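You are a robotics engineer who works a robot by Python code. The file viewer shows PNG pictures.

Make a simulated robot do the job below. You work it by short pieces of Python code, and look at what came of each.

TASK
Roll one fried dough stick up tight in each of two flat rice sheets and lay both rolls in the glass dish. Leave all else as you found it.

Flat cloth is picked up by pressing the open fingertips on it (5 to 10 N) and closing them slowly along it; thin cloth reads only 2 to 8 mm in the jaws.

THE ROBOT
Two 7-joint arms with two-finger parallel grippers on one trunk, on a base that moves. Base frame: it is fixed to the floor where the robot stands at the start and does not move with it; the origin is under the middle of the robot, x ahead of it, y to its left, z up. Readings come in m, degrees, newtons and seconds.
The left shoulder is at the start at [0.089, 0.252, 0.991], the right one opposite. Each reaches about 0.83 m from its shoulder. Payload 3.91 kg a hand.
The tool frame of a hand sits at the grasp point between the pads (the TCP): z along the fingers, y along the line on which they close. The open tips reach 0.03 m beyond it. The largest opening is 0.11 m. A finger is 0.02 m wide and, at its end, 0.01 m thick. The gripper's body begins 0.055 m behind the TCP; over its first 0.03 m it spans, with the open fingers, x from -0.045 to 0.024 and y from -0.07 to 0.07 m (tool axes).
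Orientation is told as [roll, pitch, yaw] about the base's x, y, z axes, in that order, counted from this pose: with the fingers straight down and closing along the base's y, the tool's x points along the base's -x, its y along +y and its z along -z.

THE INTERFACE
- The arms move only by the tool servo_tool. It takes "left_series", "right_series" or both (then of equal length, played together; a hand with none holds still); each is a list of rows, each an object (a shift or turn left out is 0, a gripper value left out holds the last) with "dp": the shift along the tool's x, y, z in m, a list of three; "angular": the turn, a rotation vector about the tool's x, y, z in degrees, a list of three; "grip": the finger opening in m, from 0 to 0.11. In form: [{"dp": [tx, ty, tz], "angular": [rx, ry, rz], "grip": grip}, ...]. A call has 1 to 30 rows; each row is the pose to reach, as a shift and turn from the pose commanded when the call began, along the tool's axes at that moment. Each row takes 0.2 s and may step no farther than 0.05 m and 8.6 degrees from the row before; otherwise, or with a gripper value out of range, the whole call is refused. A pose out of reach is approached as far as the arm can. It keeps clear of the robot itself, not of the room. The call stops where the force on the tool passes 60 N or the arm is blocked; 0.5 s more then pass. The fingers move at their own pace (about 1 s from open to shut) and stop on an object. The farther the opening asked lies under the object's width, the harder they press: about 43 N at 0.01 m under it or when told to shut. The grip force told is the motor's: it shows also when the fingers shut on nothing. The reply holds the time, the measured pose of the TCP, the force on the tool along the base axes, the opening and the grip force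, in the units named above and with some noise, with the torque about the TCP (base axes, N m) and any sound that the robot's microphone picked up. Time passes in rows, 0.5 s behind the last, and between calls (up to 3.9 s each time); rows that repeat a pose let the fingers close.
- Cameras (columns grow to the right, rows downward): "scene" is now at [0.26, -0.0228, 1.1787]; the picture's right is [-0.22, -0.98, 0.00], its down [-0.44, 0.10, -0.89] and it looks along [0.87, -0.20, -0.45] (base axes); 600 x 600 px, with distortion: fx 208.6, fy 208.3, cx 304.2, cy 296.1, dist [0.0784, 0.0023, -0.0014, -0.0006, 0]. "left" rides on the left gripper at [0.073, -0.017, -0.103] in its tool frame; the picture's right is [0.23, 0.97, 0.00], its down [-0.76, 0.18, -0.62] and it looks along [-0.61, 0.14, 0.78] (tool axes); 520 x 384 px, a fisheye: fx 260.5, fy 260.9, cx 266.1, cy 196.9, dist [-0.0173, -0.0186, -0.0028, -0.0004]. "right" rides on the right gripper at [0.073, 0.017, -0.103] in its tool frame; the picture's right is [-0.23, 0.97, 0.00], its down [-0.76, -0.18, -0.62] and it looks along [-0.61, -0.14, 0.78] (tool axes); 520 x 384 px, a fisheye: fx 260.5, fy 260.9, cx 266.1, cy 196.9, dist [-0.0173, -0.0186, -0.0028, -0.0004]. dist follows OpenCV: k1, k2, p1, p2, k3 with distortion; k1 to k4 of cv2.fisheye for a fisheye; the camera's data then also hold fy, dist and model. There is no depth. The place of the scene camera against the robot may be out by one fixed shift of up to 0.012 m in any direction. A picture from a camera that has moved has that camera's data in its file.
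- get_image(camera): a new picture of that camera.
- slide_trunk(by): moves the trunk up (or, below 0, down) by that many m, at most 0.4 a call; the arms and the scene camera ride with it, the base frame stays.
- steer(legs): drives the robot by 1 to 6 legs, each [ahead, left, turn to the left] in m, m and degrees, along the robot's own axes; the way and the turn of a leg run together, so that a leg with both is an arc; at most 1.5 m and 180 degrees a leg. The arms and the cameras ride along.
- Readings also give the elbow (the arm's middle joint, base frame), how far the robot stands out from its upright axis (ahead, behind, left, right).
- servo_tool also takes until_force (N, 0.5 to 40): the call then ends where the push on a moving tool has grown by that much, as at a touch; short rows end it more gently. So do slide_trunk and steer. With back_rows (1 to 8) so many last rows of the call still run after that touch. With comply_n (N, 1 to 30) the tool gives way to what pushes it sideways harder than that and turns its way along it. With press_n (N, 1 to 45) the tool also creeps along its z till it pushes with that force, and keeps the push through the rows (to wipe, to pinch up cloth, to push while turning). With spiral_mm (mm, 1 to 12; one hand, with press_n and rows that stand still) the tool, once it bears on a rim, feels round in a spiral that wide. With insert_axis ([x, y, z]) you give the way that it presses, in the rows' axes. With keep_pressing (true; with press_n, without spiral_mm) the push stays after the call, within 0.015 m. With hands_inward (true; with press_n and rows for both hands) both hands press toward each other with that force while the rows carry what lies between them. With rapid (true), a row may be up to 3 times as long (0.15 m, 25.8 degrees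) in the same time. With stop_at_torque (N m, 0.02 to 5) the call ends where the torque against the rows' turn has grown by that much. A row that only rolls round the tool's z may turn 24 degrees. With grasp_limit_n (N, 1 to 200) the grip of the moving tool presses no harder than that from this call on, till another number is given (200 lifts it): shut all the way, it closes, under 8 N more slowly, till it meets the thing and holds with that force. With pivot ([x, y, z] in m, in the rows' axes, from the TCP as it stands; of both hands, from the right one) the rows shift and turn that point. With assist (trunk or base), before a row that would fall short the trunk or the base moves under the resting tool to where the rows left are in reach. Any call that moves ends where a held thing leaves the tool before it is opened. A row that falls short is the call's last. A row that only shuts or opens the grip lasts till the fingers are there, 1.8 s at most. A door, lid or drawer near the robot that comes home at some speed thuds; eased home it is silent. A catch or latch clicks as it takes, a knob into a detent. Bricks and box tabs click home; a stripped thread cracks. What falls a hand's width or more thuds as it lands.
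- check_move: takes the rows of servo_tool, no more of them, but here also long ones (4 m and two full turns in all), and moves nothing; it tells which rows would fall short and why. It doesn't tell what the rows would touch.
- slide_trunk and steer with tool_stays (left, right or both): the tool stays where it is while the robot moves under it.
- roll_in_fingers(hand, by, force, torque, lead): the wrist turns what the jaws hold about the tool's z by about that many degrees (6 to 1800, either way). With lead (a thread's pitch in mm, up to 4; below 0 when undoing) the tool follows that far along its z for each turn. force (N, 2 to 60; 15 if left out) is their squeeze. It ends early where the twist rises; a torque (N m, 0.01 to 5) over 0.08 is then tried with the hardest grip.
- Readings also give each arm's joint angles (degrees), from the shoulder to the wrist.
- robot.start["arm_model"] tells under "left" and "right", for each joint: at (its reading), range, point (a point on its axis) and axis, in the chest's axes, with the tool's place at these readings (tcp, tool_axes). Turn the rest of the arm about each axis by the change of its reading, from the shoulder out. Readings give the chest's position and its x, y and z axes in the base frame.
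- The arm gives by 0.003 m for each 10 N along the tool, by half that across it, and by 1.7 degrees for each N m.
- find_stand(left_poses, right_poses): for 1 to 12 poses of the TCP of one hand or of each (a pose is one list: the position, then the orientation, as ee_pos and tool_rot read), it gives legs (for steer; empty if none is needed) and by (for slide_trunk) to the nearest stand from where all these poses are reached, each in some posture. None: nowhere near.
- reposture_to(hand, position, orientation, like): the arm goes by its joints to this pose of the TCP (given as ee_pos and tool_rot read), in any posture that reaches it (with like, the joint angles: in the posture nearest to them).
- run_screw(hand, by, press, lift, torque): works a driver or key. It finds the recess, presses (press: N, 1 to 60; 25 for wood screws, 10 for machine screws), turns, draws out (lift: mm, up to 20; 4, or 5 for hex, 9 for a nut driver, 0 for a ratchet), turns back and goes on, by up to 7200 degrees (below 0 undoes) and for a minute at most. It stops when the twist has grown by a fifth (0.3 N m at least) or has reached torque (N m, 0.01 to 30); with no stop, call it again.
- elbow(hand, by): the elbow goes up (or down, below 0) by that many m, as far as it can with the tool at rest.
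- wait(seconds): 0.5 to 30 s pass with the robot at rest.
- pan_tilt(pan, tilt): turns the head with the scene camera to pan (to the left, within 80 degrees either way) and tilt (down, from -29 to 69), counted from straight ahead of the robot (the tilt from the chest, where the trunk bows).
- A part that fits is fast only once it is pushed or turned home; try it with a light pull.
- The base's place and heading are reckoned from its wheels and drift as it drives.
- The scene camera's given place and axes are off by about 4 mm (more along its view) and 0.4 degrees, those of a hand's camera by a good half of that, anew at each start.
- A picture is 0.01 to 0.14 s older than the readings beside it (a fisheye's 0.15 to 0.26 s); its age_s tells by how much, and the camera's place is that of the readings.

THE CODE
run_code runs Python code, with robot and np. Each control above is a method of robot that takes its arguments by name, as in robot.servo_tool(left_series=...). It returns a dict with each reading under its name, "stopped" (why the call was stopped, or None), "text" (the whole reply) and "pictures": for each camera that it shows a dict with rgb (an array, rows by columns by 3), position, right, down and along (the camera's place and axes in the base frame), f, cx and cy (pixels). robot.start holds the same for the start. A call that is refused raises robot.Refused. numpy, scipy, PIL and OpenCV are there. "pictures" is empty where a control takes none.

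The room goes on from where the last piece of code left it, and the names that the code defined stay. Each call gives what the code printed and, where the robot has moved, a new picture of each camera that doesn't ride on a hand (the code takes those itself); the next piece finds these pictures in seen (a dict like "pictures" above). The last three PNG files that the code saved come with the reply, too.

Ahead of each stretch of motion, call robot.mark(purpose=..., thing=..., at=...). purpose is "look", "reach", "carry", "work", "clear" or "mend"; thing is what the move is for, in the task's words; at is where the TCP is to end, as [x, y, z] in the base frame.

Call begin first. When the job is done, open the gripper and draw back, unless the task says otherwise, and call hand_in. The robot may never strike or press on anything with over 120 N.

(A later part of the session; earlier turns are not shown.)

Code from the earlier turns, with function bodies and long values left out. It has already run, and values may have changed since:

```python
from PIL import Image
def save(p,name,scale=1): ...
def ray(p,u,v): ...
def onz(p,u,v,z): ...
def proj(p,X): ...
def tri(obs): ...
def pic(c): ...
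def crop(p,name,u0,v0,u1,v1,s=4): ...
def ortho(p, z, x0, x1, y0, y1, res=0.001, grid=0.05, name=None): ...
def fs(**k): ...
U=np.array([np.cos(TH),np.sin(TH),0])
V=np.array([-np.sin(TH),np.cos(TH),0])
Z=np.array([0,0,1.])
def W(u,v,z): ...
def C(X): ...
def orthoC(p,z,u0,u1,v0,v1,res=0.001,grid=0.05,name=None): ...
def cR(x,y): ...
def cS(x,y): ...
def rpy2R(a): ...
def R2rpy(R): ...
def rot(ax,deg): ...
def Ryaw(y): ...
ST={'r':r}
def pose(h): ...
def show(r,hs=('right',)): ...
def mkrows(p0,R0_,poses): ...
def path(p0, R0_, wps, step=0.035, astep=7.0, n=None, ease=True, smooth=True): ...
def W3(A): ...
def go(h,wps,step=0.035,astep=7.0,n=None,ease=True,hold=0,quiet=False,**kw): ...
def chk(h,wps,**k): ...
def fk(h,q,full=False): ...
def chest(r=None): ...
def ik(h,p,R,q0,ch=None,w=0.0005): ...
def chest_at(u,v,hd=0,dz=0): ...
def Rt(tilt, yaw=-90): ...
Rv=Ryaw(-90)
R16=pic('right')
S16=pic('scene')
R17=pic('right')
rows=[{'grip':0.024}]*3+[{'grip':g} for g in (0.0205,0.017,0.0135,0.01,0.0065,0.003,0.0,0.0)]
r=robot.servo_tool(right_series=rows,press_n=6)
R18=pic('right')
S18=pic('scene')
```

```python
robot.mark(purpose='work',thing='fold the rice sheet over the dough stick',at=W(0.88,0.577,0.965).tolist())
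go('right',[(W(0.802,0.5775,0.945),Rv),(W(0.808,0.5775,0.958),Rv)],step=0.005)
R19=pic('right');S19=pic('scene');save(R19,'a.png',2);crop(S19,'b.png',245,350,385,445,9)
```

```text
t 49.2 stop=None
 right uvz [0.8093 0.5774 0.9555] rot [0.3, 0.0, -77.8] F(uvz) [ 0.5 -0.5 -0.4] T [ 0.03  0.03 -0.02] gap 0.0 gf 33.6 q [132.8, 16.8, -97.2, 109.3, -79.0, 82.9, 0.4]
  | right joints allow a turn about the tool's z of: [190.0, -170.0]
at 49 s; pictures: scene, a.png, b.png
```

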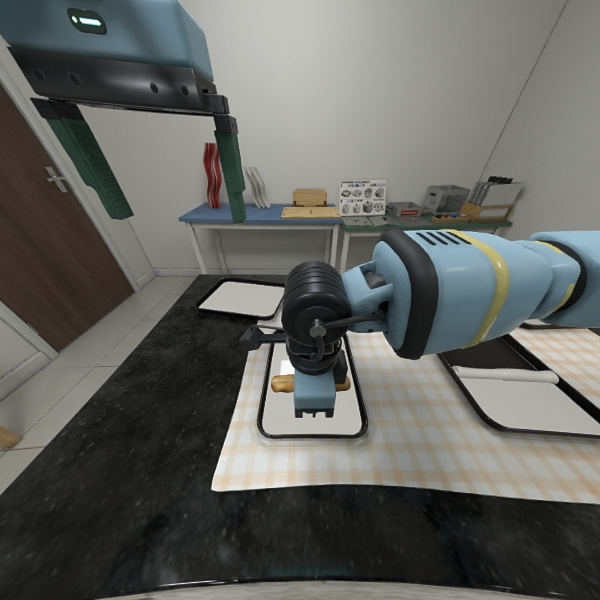

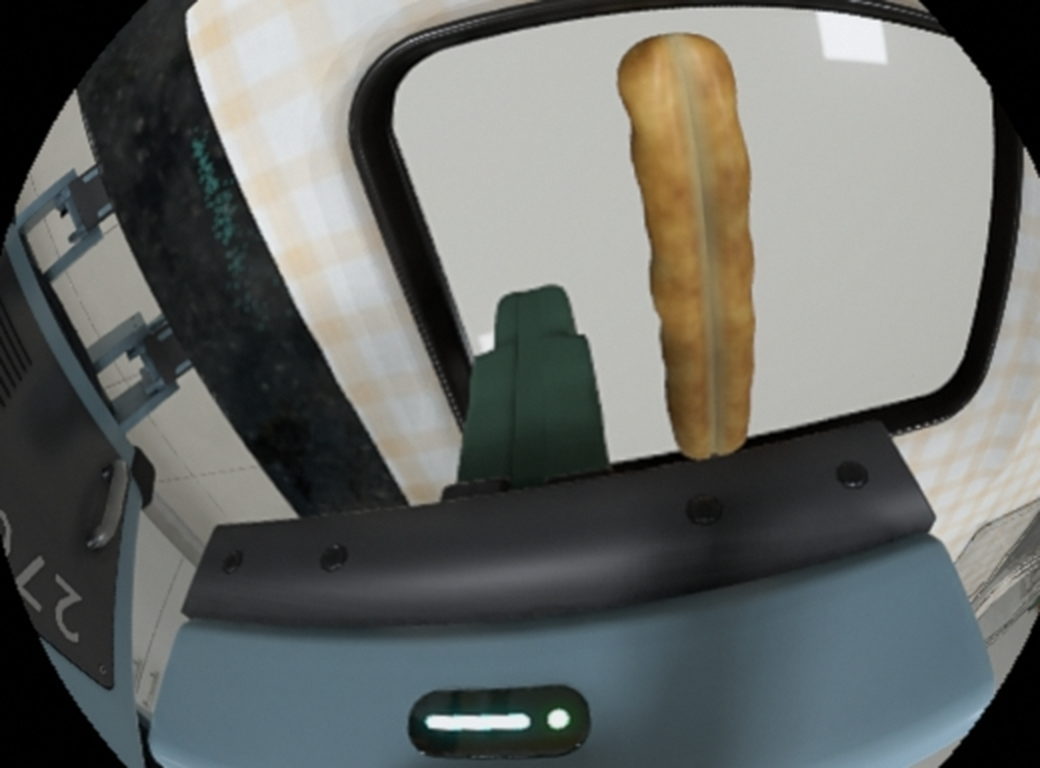

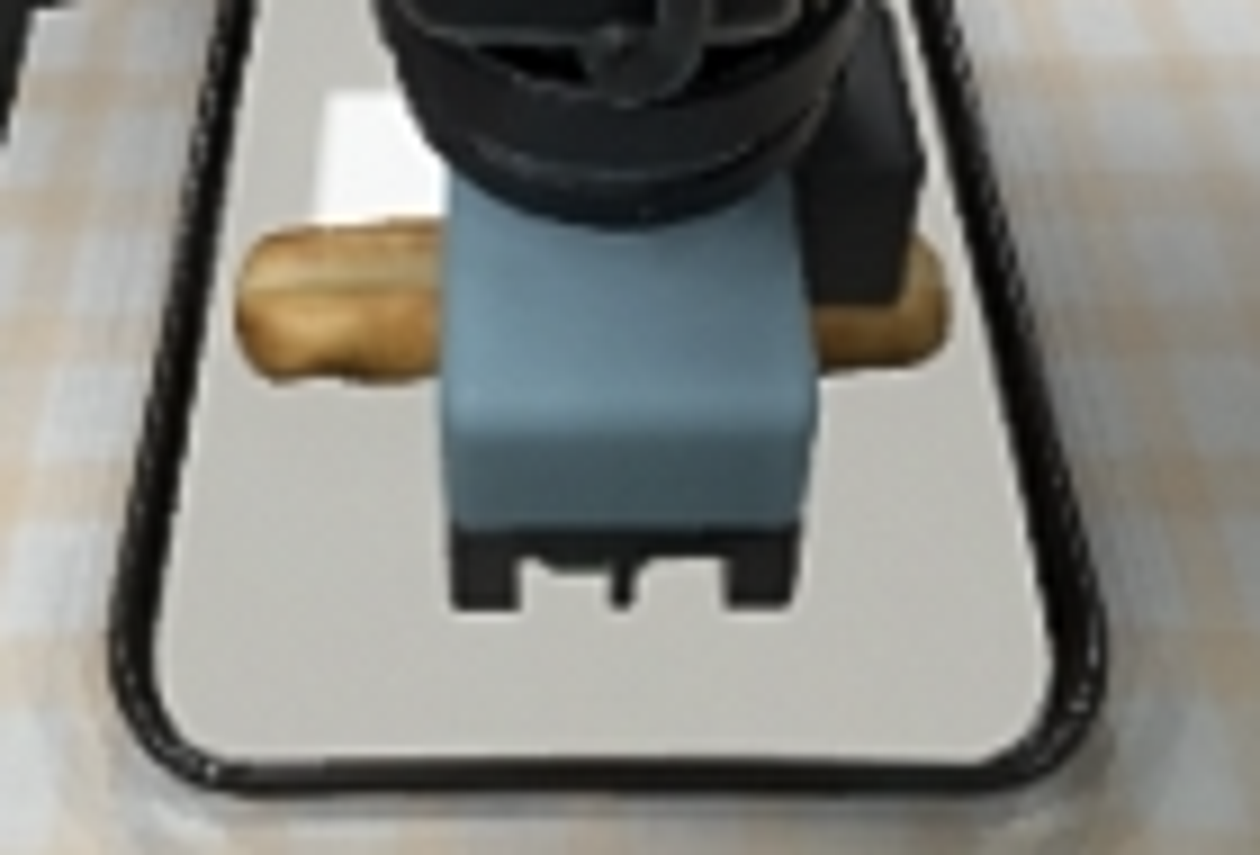

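```python
robot.mark(purpose='mend',thing='pinch the edge of the rice sheet again',at=W(0.81,0.577,0.935).tolist())
go('right',[(W(0.8098,0.5775,0.947),Rv,0.041)],n=4)
go('right',[(W(0.8098,0.5775,0.930),Rv,0.041)],step=0.003,ease=False,until_force=4)
p0,R0_=pose('right')
gs=[0.041]*3+[0.0375,0.034,0.0305,0.027,0.0235,0.02]
ps=[(p0+U*(0.041-g)/2*0.6,R0_,g) for g in gs]
r=robot.servo_tool(right_series=mkrows(p0,R0_,ps),press_n=9);ST['r']=r;show(r)
R20=pic('right');S20=pic('scene');save(R20,'a.png',2);crop(S20,'b.png',245,350,385,445,9)
```

```text
t 50.5 stop=None
 right uvz [0.8095 0.5786 0.9468] rot [0.3, -0.1, -77.8] F(uvz) [ 0.3 -0.3 -0.1] T [0.01 0.01 0.01] gap 0.0408 gf 0.0 q [131.9, 16.5, -97.9, 109.2, -80.2, 82.1, 0.7]
  | right joints allow a turn about the tool's z of: [200.0, -170.0]
t 52.3 stop=stopped in row 6 (right hand): the force on the tool changed by as much as was asked; the commanded pose now lies on the row's line, as far along as the tool got
 right uvz [0.8098 0.5777 0.935 ] rot [-0.1, -0.1, -77.8] F(uvz) [-0.2 -0.6  1.1] T [ 0.01 -0.01  0.  ] gap 0.0408 gf 0.1 q [130.7, 16.6, -98.6, 109.1, -81.2, 81.6, 0.5]
  | right joints allow a turn about the tool's z of: [200.0, -170.0]
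  | stopped in row 6 (right hand): the force on the tool changed by as much as was asked; the commanded pose now lies on the row's line, as far along as the tool got
t 55.2 stop=None
 right uvz [0.8147 0.579  0.9357] rot [-0.1, 0.0, -77.8] F(uvz) [-1.3  0.2  9.1] T [ 0.02  0.03 -0.02] gap 0.0197 gf 1.4 q [130.4, 16.4, -98.6, 108.0, -81.4, 81.7, -0.3]
  | right joints allow a turn about the tool's z of: [200.0, -170.0]
at 55 s; pictures: scene, a.png, b.png
```

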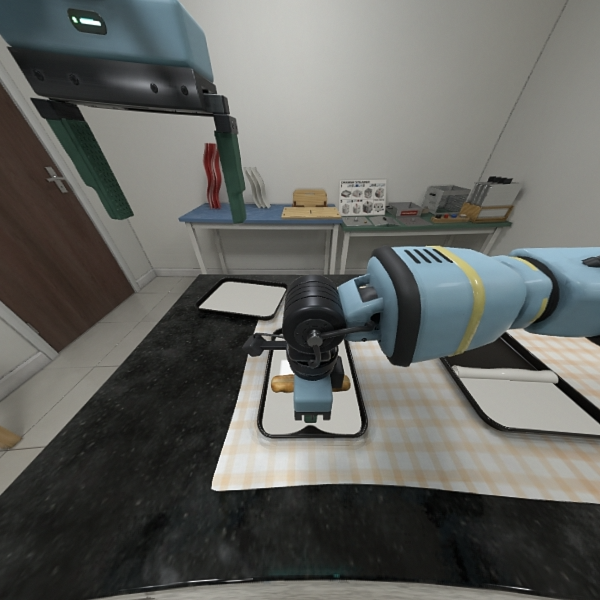

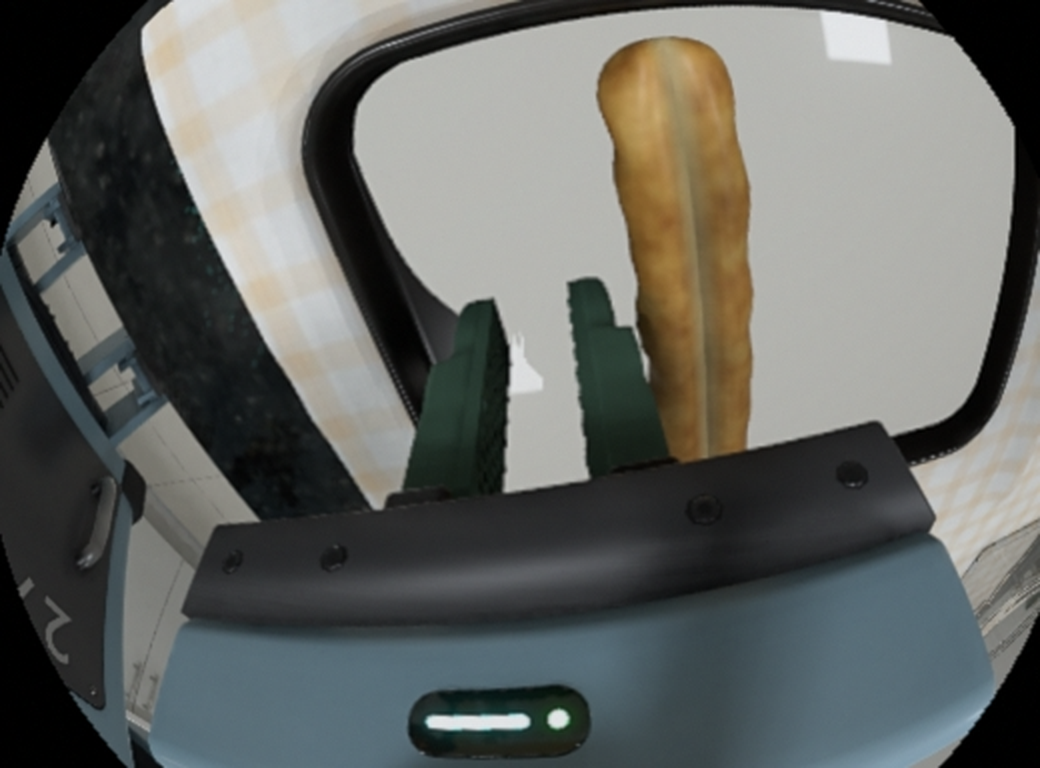

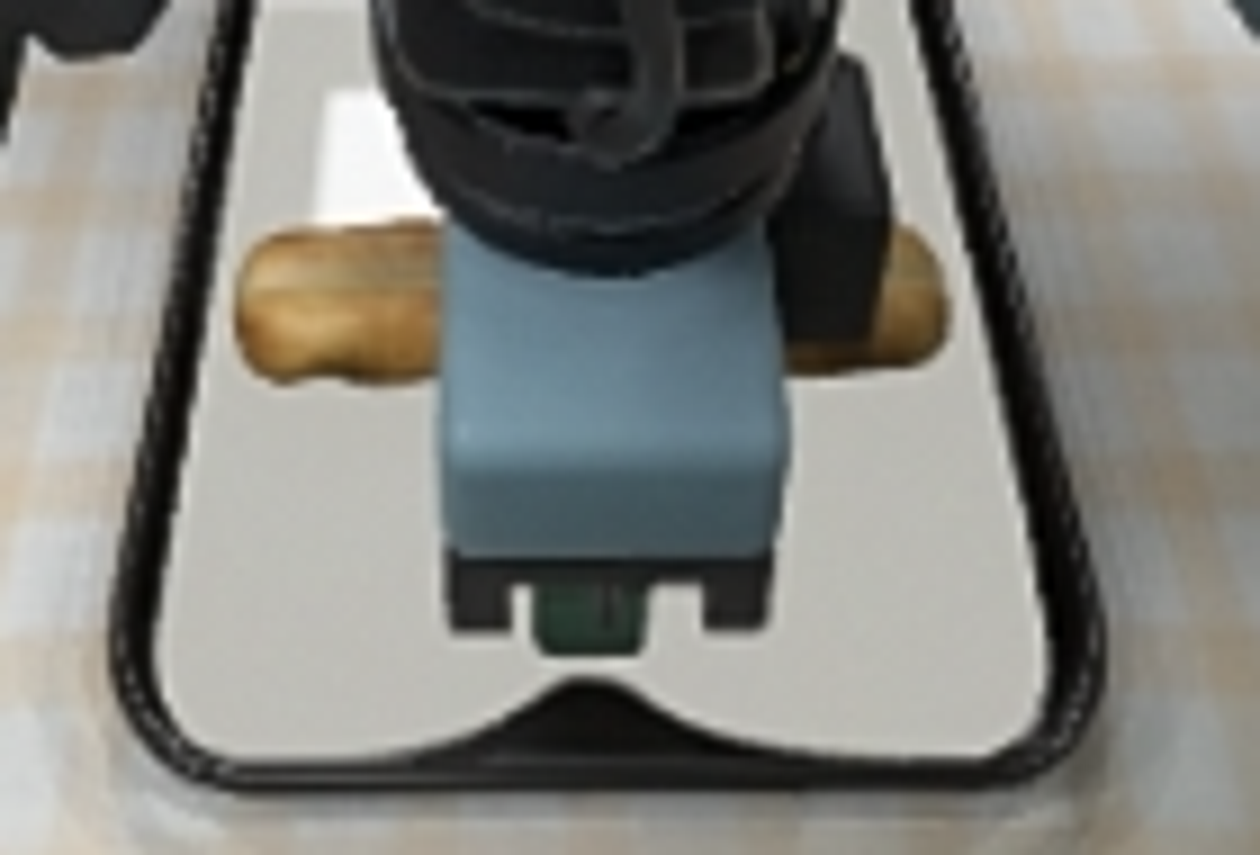

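```python
p0,R0_=pose('right')
gs=[0.0165,0.013,0.0095,0.006,0.0025,0.0,0.0]
ps=[(p0+U*(0.02-g)/2*0.3,R0_,g) for g in gs]
r=robot.servo_tool(right_series=mkrows(p0,R0_,ps),press_n=9);ST['r']=r;show(r)
R21=pic('right');S21=pic('scene');save(R21,'a.png',2);crop(S21,'b.png',245,350,385,445,9)
```

```text
t 57.6 stop=None
 right uvz [0.819  0.5777 0.9355] rot [0.0, 0.2, -77.8] F(uvz) [-0.8  0.2  8.7] T [0.01 0.03 0.01] gap 0.0029 gf 19.0 q [130.3, 16.6, -98.5, 107.6, -81.5, 81.7, -1.0]
  | right joints allow a turn about the tool's z of: [200.0, -170.0]
at 58 s; pictures: scene, a.png, b.png
```

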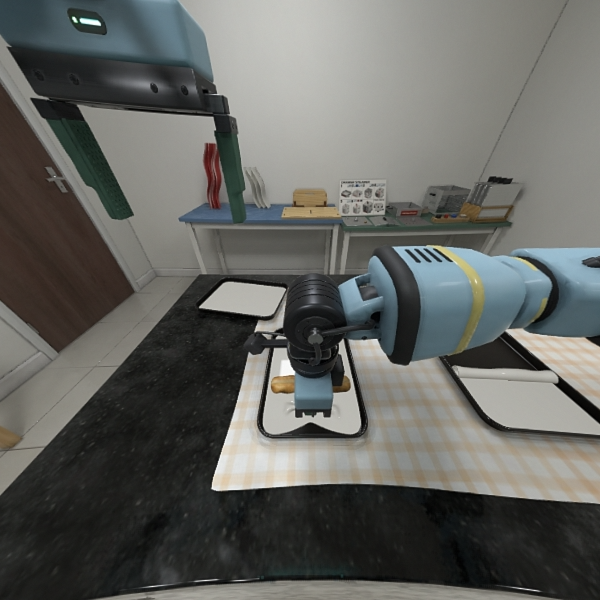

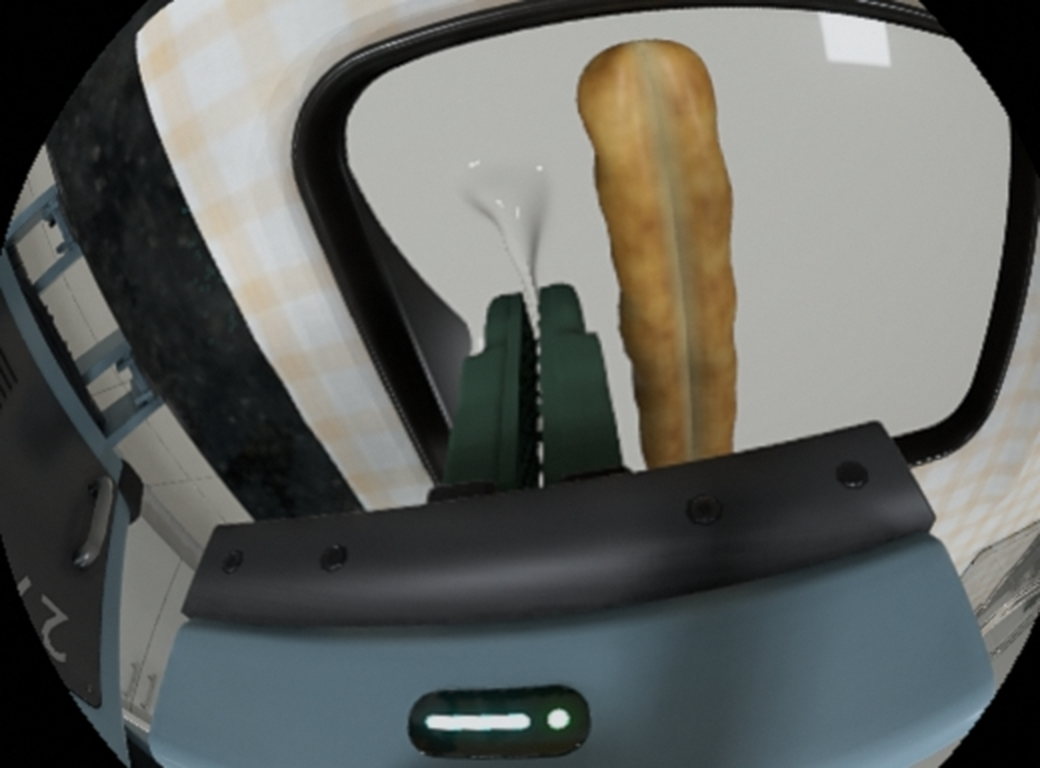

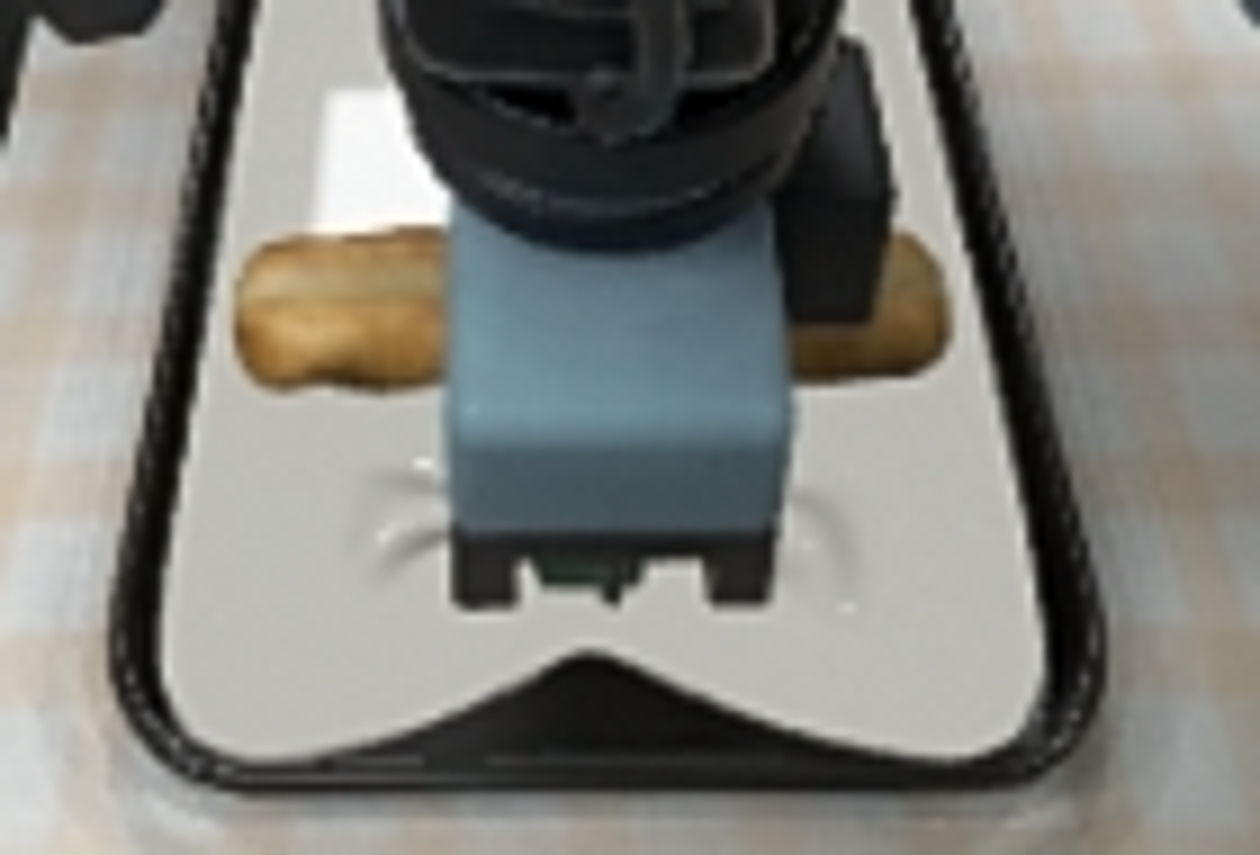

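```python
robot.mark(purpose='work',thing='fold the rice sheet over the dough stick',at=W(0.89,0.577,0.96).tolist())
go('right',[(W(0.821,0.5775,0.950),Rv),(W(0.835,0.5775,0.975),Rv)],step=0.005)
R22=pic('right');S22=pic('scene');save(R22,'a.png',2);crop(S22,'b.png',245,350,385,445,9)
```

```text
t 59.9 stop=None
 right uvz [0.8352 0.5772 0.9711] rot [0.0, -0.5, -77.9] F(uvz) [ 0.6  0.2 -0.4] T [-0.   -0.01 -0.01] gap 0.0029 gf 18.1 q [132.8, 16.2, -95.7, 103.3, -77.7, 85.7, -4.6]
  | right joints allow a turn about the tool's z of: [200.0, -170.0]
at 60 s; pictures: scene, a.png, b.png
```

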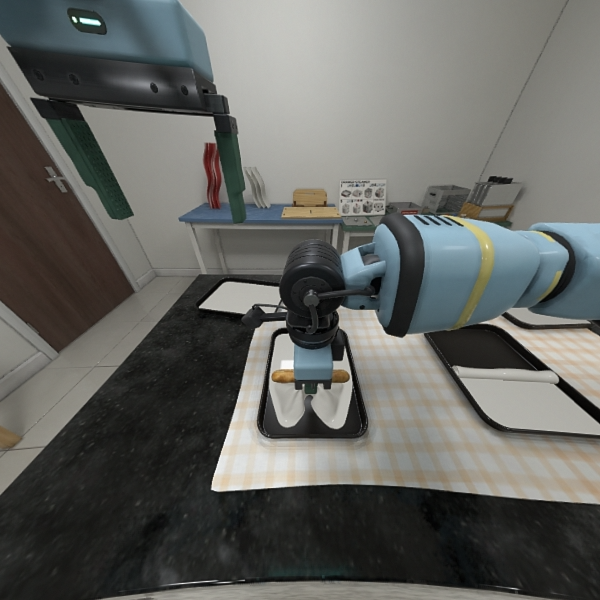

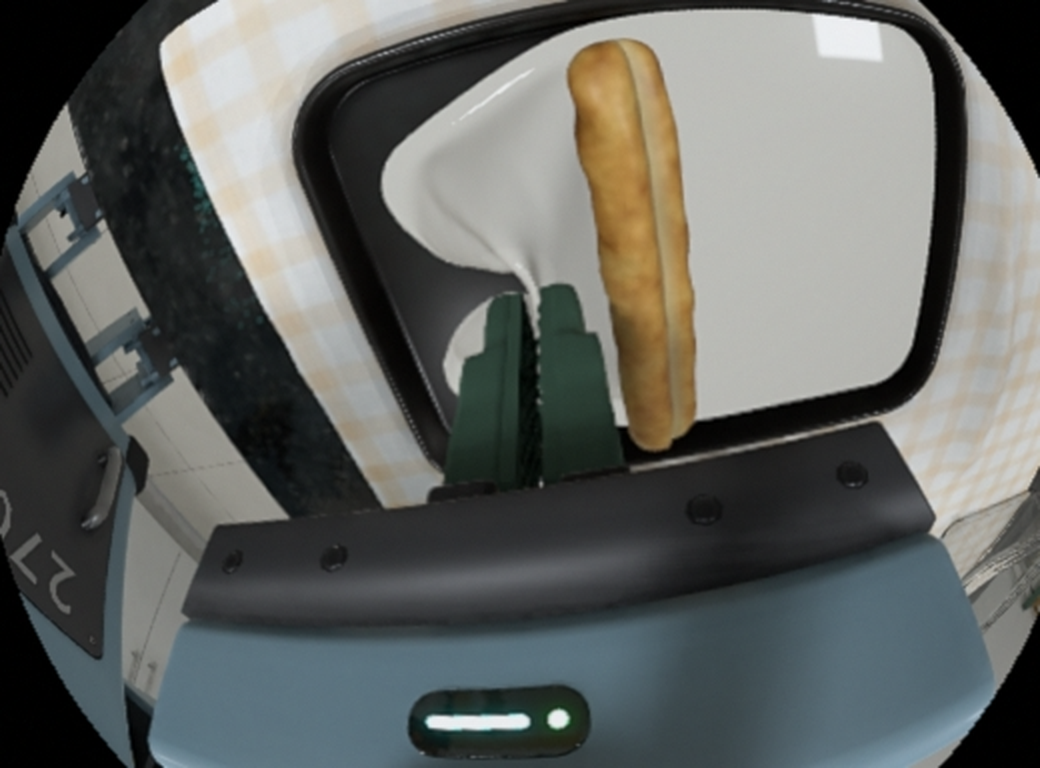

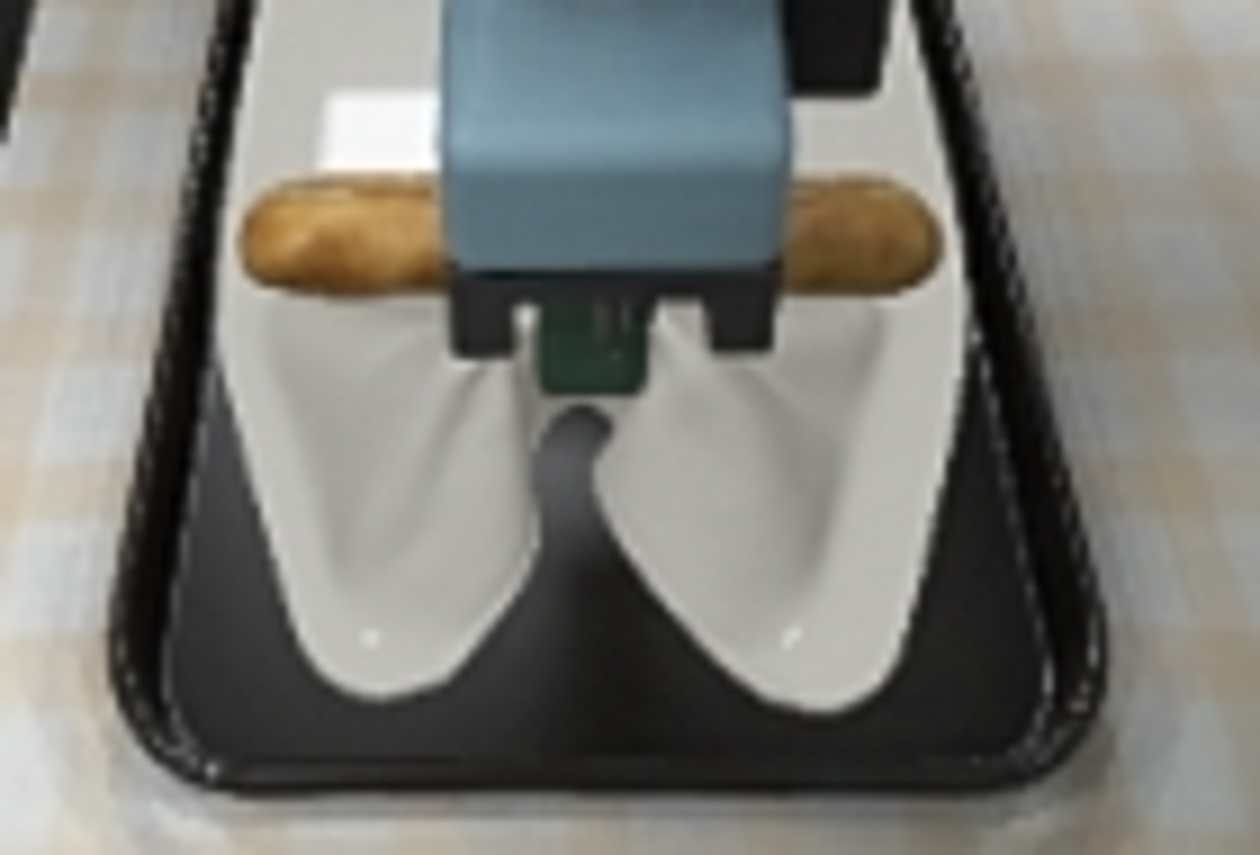

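```python
robot.mark(purpose='mend',thing='lay the edge of the rice sheet back flat',at=W(0.808,0.5775,0.937).tolist())
go('right',[(W(0.822,0.5775,0.955),Rv),(W(0.808,0.5775,0.943),Rv),(W(0.803,0.5775,0.9385),Rv)],step=0.005)
R23=pic('right');S23=pic('scene');save(R23,'a.png',2);crop(S23,'b.png',245,350,385,445,9)
```

```text
t 62.4 stop=None
 right uvz [0.8029 0.5788 0.9387] rot [-0.1, 0.3, -77.9] F(uvz) [2.5 0.3 5. ] T [-0.02 -0.11  0.  ] gap 0.0029 gf 19.4 q [130.3, 16.9, -97.4, 110.5, -81.4, 82.2, 1.9]
  | right joints allow a turn about the tool's z of: [200.0, -170.0]
at 62 s; pictures: scene, a.png, b.png
```

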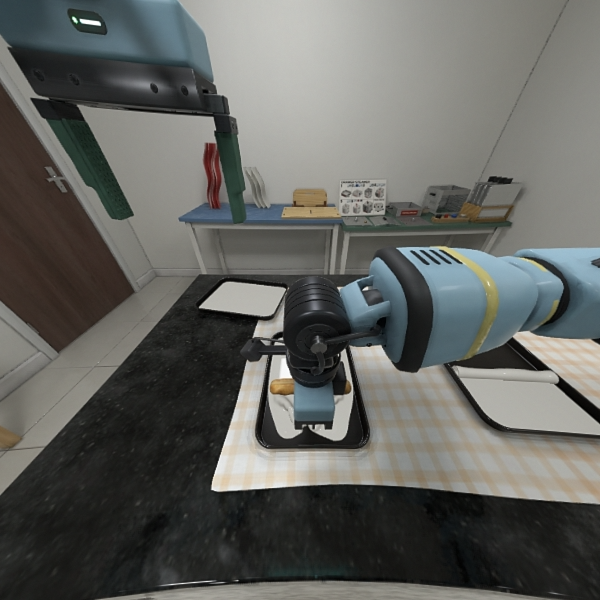

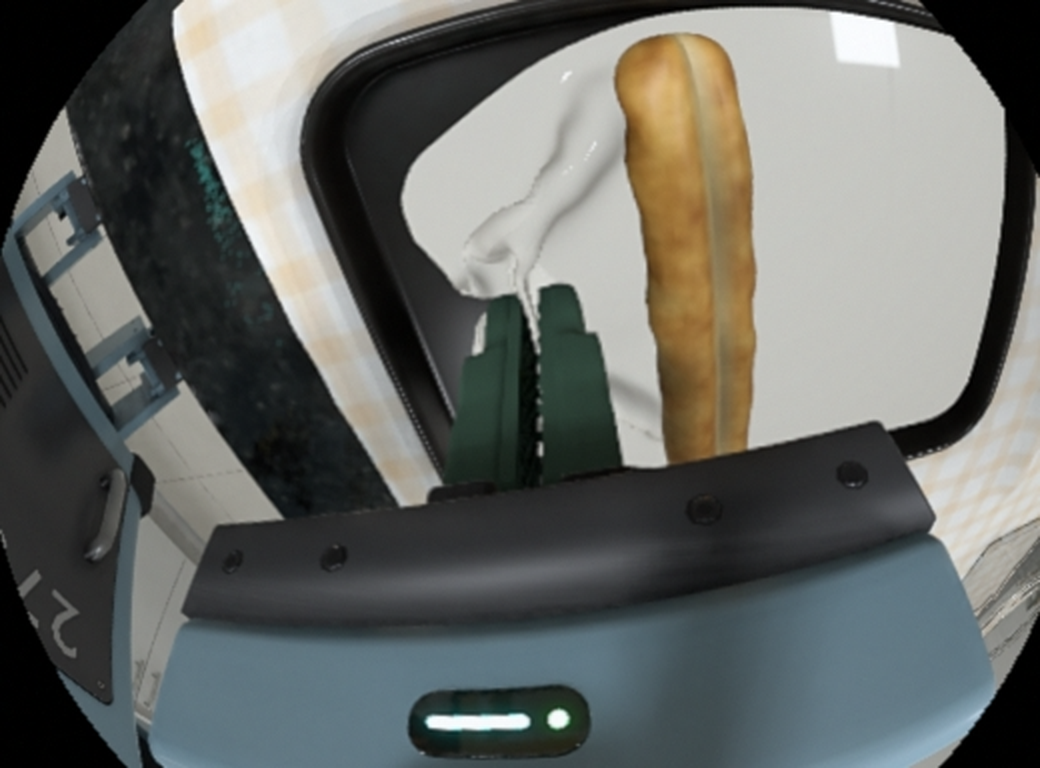

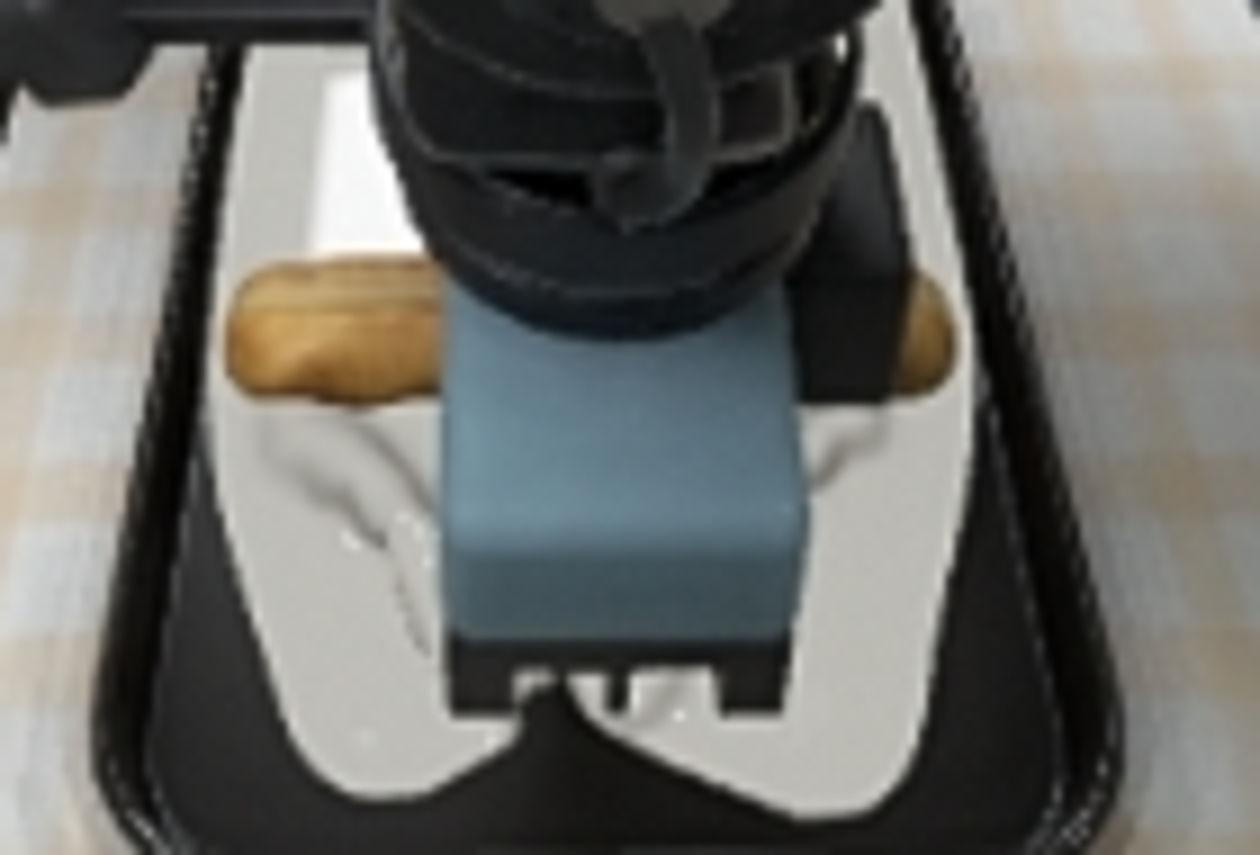

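```python
p0,R0_=pose('right')
ps=[(p0+Z*0.001,R0_,0.012),(p0+Z*0.001,R0_,0.024),(p0+Z*0.002,R0_,0.036),(p0+Z*0.006,R0_,0.04)]
ps+=path(ps[-1][0],R0_,[(W(0.803,0.57,0.965),Rv,0.04),(W(0.805,0.53,0.985),Rv,0.04)],step=0.012)
r=robot.servo_tool(right_series=mkrows(p0,R0_,ps));ST['r']=r;show(r,('right','left'))
R24=pic('right');S24=pic('scene');L24=pic('left');save(R24,'a.png',2);crop(S24,'b.png',245,350,385,460,9)
ims=[orthoC(p,0.905,0.74,1.02,0.46,0.69,0.00035,0.01) for p in (R24,L24)]
Image.fromarray(np.hstack(ims)).save('c.png')
```

```text
t 65.2 stop=None
 right uvz [0.8051 0.5286 0.9862] rot [-0.4, -0.2, -77.8] F(uvz) [ 0.3 -0.3 -0.2] T [-0.   -0.01  0.01] gap 0.0399 gf 0.1 q [136.3, 25.4, -94.6, 114.5, -75.0, 86.4, -2.5]
 left uvz [0.869  0.7214 1.2444] rot [0.0, 0.2, 11.8] F(uvz) [ 0.5  0.1 -0.3] T [-0.03  0.01  0.02] gap 0.11 gf 0.0 q [155.0, 23.7, -83.1, 77.6, 119.8, -115.8, 63.1]
  | right joints allow a turn about the tool's z of: [190.0, -170.0]
at 65 s; pictures: scene, a.png, b.png, c.png
```

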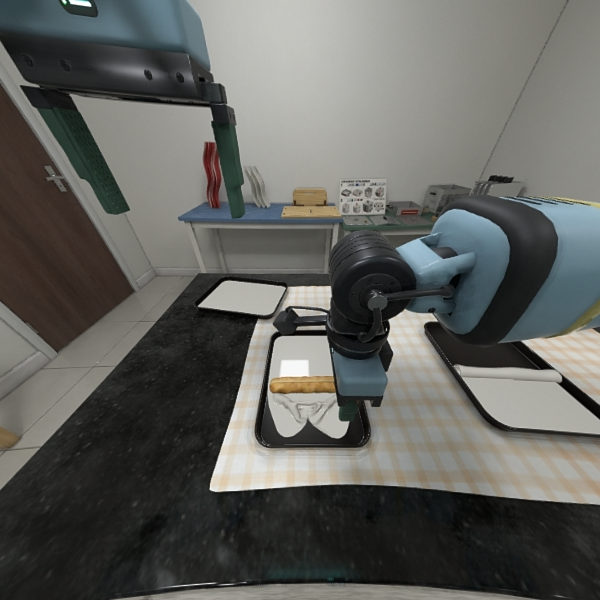

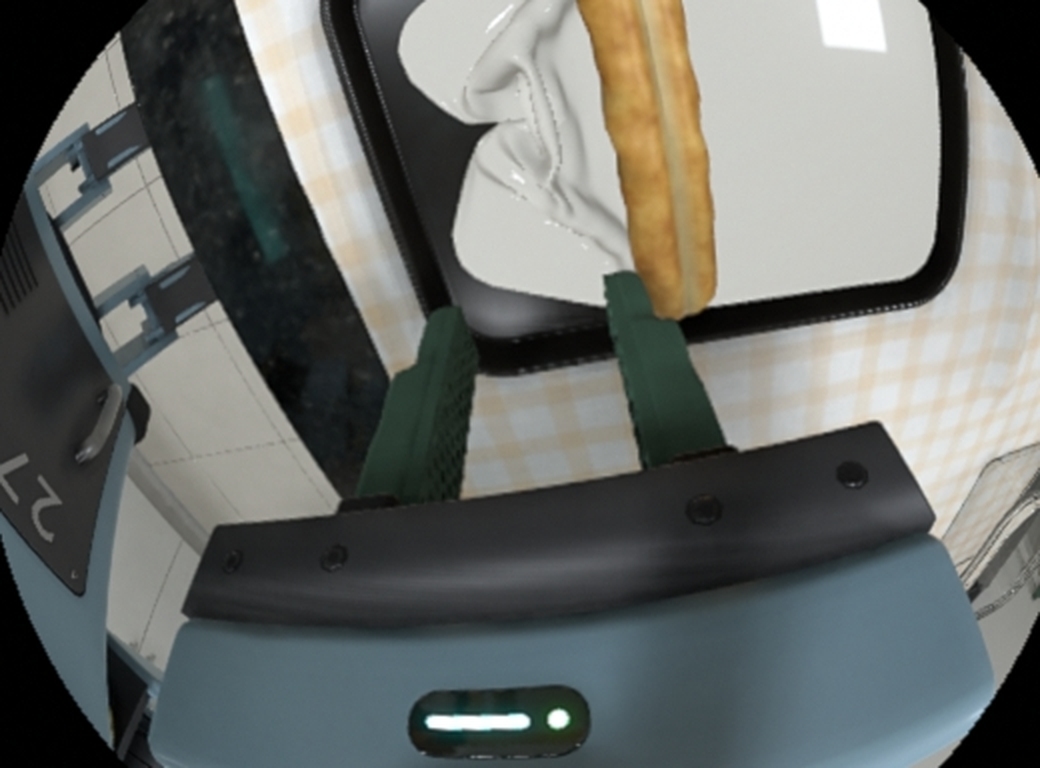

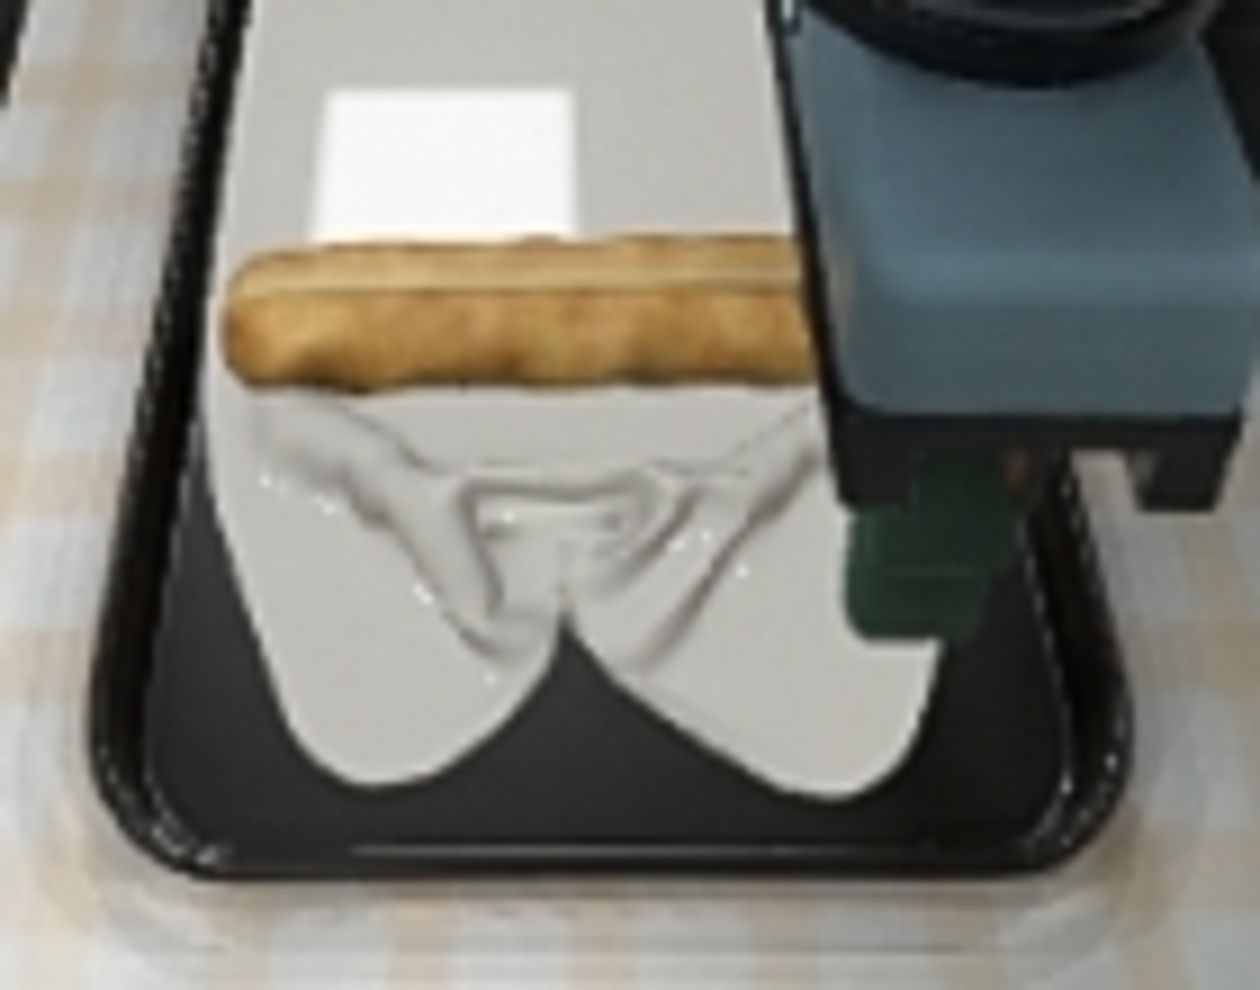

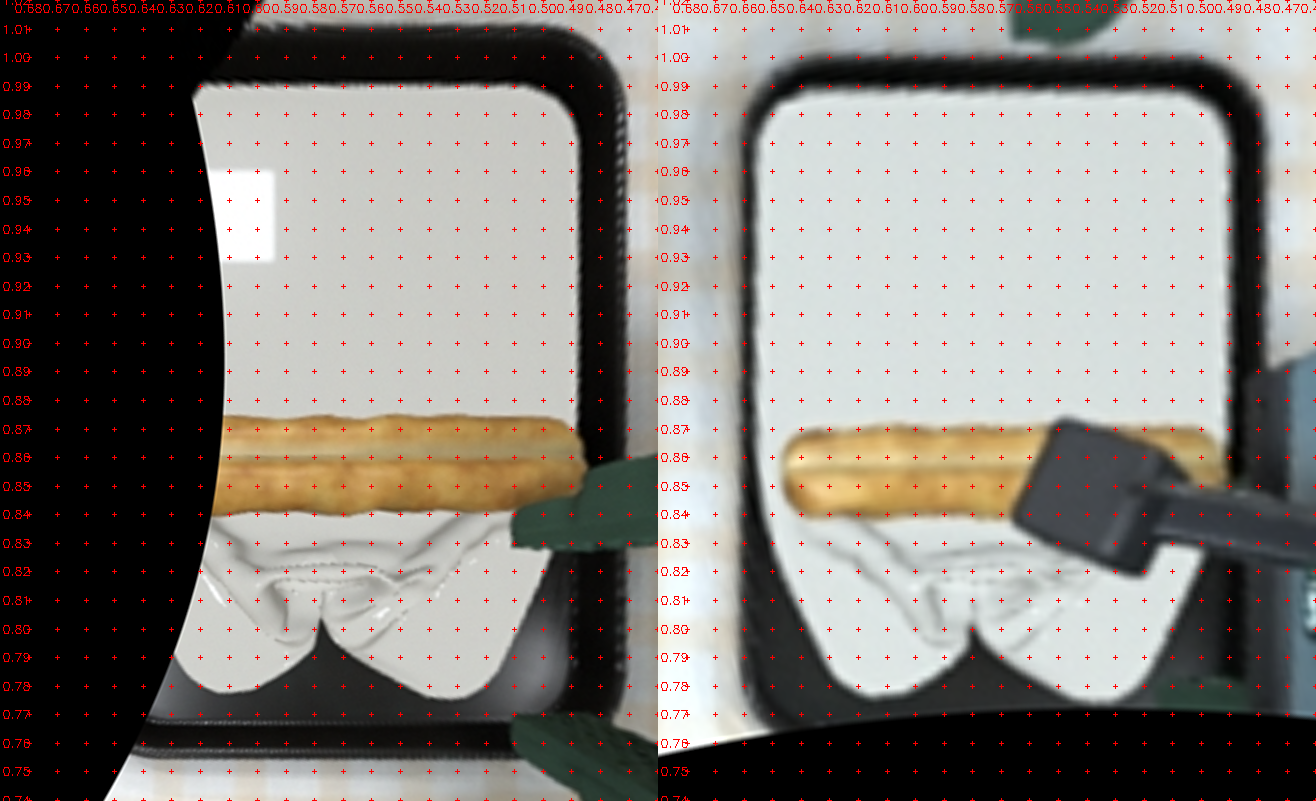

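```python
def RH(h,tilt=0,out=0,yaw=None):
    s=1 if h=='right' else -1
    if yaw is None: yaw=-90*s
    return rot(V,tilt)@rot(U,s*out)@Ryaw(yaw)
print(C(-RH('right',0,20)[:,2]),C(-RH('left',0,20)[:,2]))
r=ST['r']
def track(h,q,targets):
    cp,cA=chest();p,R=fk(h,q);p=cp+cA@p;R=cA@R
    for (pt,Rt_) in targets:
        for p_,R_,g in path(p,R,[(pt,Rt_)],step=0.05,astep=15,ease=False):
            q,e1,e2=ik(h,p_,R_,q)
        p,R=pt,Rt_
        print('   ',C(pt),np.round(q),'%.3f %.1f'%(e1,e2))
    return q
for h,vv,yaws in (('right',0.52,(-90,90)),('left',0.63,(90,-90))):
    for yi,yaw in enumerate(yaws):
        print(h,yaw);out=20 if yi==0 else 5
        q=np.array(r[h+'_joint angles'],float)
        T=[]
        if h=='right' and yaw==90: T=[(W(0.8,vv,1.0),Ryaw(-179))]
        for u,tl in ((0.79,0),(0.87,-25),(0.89,50),(0.95,-25),(0.97,45)):
            R=RH(h,tl,out,yaw);T.append((W(u,vv,0.915)-0.028*R[:,2],R))
        track(h,q,T)
```

```text
[-0.     -0.342   0.9397] [0.     0.342  0.9397]
right -90
    [0.79   0.5104 0.9413] [126.  42. -93. 127. -84.  68.  -6.] 0.000 0.0
    [0.8589 0.5104 0.9388] [ 125.   42.  -96.  128. -112.   64.   -2.] 0.000 0.0
    [0.9102 0.5104 0.9319] [113.  16. -87.  56. -47. 108. -34.] 0.000 0.0
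    [0.9389 0.5104 0.9388] [ 119.   38.  -89.  111. -109.   65.  -18.] 0.000 0.0
    [0.9886 0.5104 0.9336] [ 123.   -5. -146.   15.   -1.  114.  -63.] 0.010 2.6
right 90
    [0.8  0.52 1.  ] [ 146.   26. -102.  116.  -69.   80.   84.] 0.000 0.0
    [0.79   0.5176 0.9429] [ 158.   22. -125.  122.  -65.   53.  171.] 0.000 0.0
    [0.8582 0.5176 0.9403] [ 169.   10. -142.  118.  -73.   32.  171.] 0.012 8.0
    [0.9114 0.5176 0.9329] [ 128.    2. -125.   45.  -26.  111.  128.] 0.000 0.0
    [0.9382 0.5176 0.9403] [ 166.    5. -146.  107.  -75.   29.  171.] 0.002 1.2
    [0.9897 0.5176 0.9347] [ 126.   -9. -146.   20.  -13.  114.  115.] 0.021 6.0
left 90
    [0.79   0.6396 0.9413] [ 156.   26. -126.  125.  113.  -39.  171.] 0.000 0.0
    [0.8589 0.6396 0.9388] [ 169.   11. -145.  120.  105.  -15.  171.] 0.010 7.0
    [0.9102 0.6396 0.9319] [ 127.    9. -119.   54.  160.  -98.  135.] 0.000 0.0
    [0.9389 0.6396 0.9388] [ 163.   10. -146.  109.  102.  -16.  171.] 0.001 0.8
    [0.9886 0.6396 0.9336] [ 120.   -7. -128.   12.  163. -114.  122.] 0.011 2.8
left -90
    [0.79   0.6324 0.9429] [123.  25. -88. 119.  94. -87.   5.] 0.000 0.0
    [0.8582 0.6324 0.9403] [126.  25. -94. 121.  68. -84.   8.] 0.000 0.0
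    [0.9114 0.6324 0.9329] [ 122.    0. -110.   41.  144. -114.  -44.] 0.000 0.0
    [0.9382 0.6324 0.9403] [ 146.   17. -120.  105.   83.  -57.   -0.] 0.000 0.0
    [0.9897 0.6324 0.9347] [ 124.  -11. -139.   17.  163. -114.  -61.] 0.024 6.6
at 65 s; pictures: none, as the robot has not moved
```

```python
def pinch(h,g0,shift=0.3,press=9):
    p0,R0_=pose(h)
    n=int(np.ceil(g0/0.0036));gs=[g0]*2+list(np.linspace(g0,0,n+1)[1:])+[0.0]
    ps=[(p0+FW*(g0-g)/2*shift,R0_,g) for g in gs]
    r=robot.servo_tool(**{h+'_series':mkrows(p0,R0_,ps)},press_n=press);ST['r']=r;show(r,(h,))
FW=U
robot.mark(purpose='reach',thing='right corner of the rice sheet',at=W(0.803,0.528,0.935).tolist())
go('right',[(W(0.803,0.528,0.943),Rv,0.034)],step=0.012)
go('right',[(W(0.803,0.528,0.929),Rv,0.034)],step=0.003,ease=False,until_force=4)
robot.mark(purpose='work',thing='pinch the right corner of the rice sheet',at=W(0.808,0.528,0.935).tolist())
pinch('right',0.034)
R25=pic('right');S25=pic('scene');save(R25,'a.png',2);crop(S25,'b.png',245,350,385,460,9)
```

```text
t 67.0 stop=None
 right uvz [0.803  0.5283 0.9413] rot [0.1, 0.2, -78.0] F(uvz) [0.5 0.8 0.4] T [ 0.01 -0.02  0.  ] gap 0.0377 gf 1.5 q [132.1, 25.7, -97.7, 116.8, -81.0, 82.8, -0.7]
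  | right joints allow a turn about the tool's z of: [190.0, -170.0]
t 68.5 stop=stopped in row 4 (right hand): the force on the tool changed by as much as was asked; the commanded pose now lies on the row's line, as far along as the tool got
 right uvz [0.8032 0.5293 0.9351] rot [0.2, 0.3, -78.0] F(uvz) [0.5 0.5 1. ] T [-0.02 -0.06  0.03] gap 0.0334 gf 0.1 q [131.4, 25.7, -98.1, 116.9, -81.9, 82.4, -0.5]
  | right joints allow a turn about the tool's z of: [190.0, -170.0]
  | stopped in row 4 (right hand): the force on the tool changed by as much as was asked; the commanded pose now lies on the row's line, as far along as the tool got
t 72.7 stop=None
 right uvz [0.8086 0.5291 0.9345] rot [0.3, 0.0, -78.0] F(uvz) [ 0.  -1.2  8.8] T [-0.01  0.01 -0.03] gap 0.0 gf 24.6 q [131.2, 25.3, -98.0, 115.8, -82.2, 82.7, -1.2]
  | right joints allow a turn about the tool's z of: [190.0, -170.0]
at 73 s; pictures: scene, a.png, b.png
```

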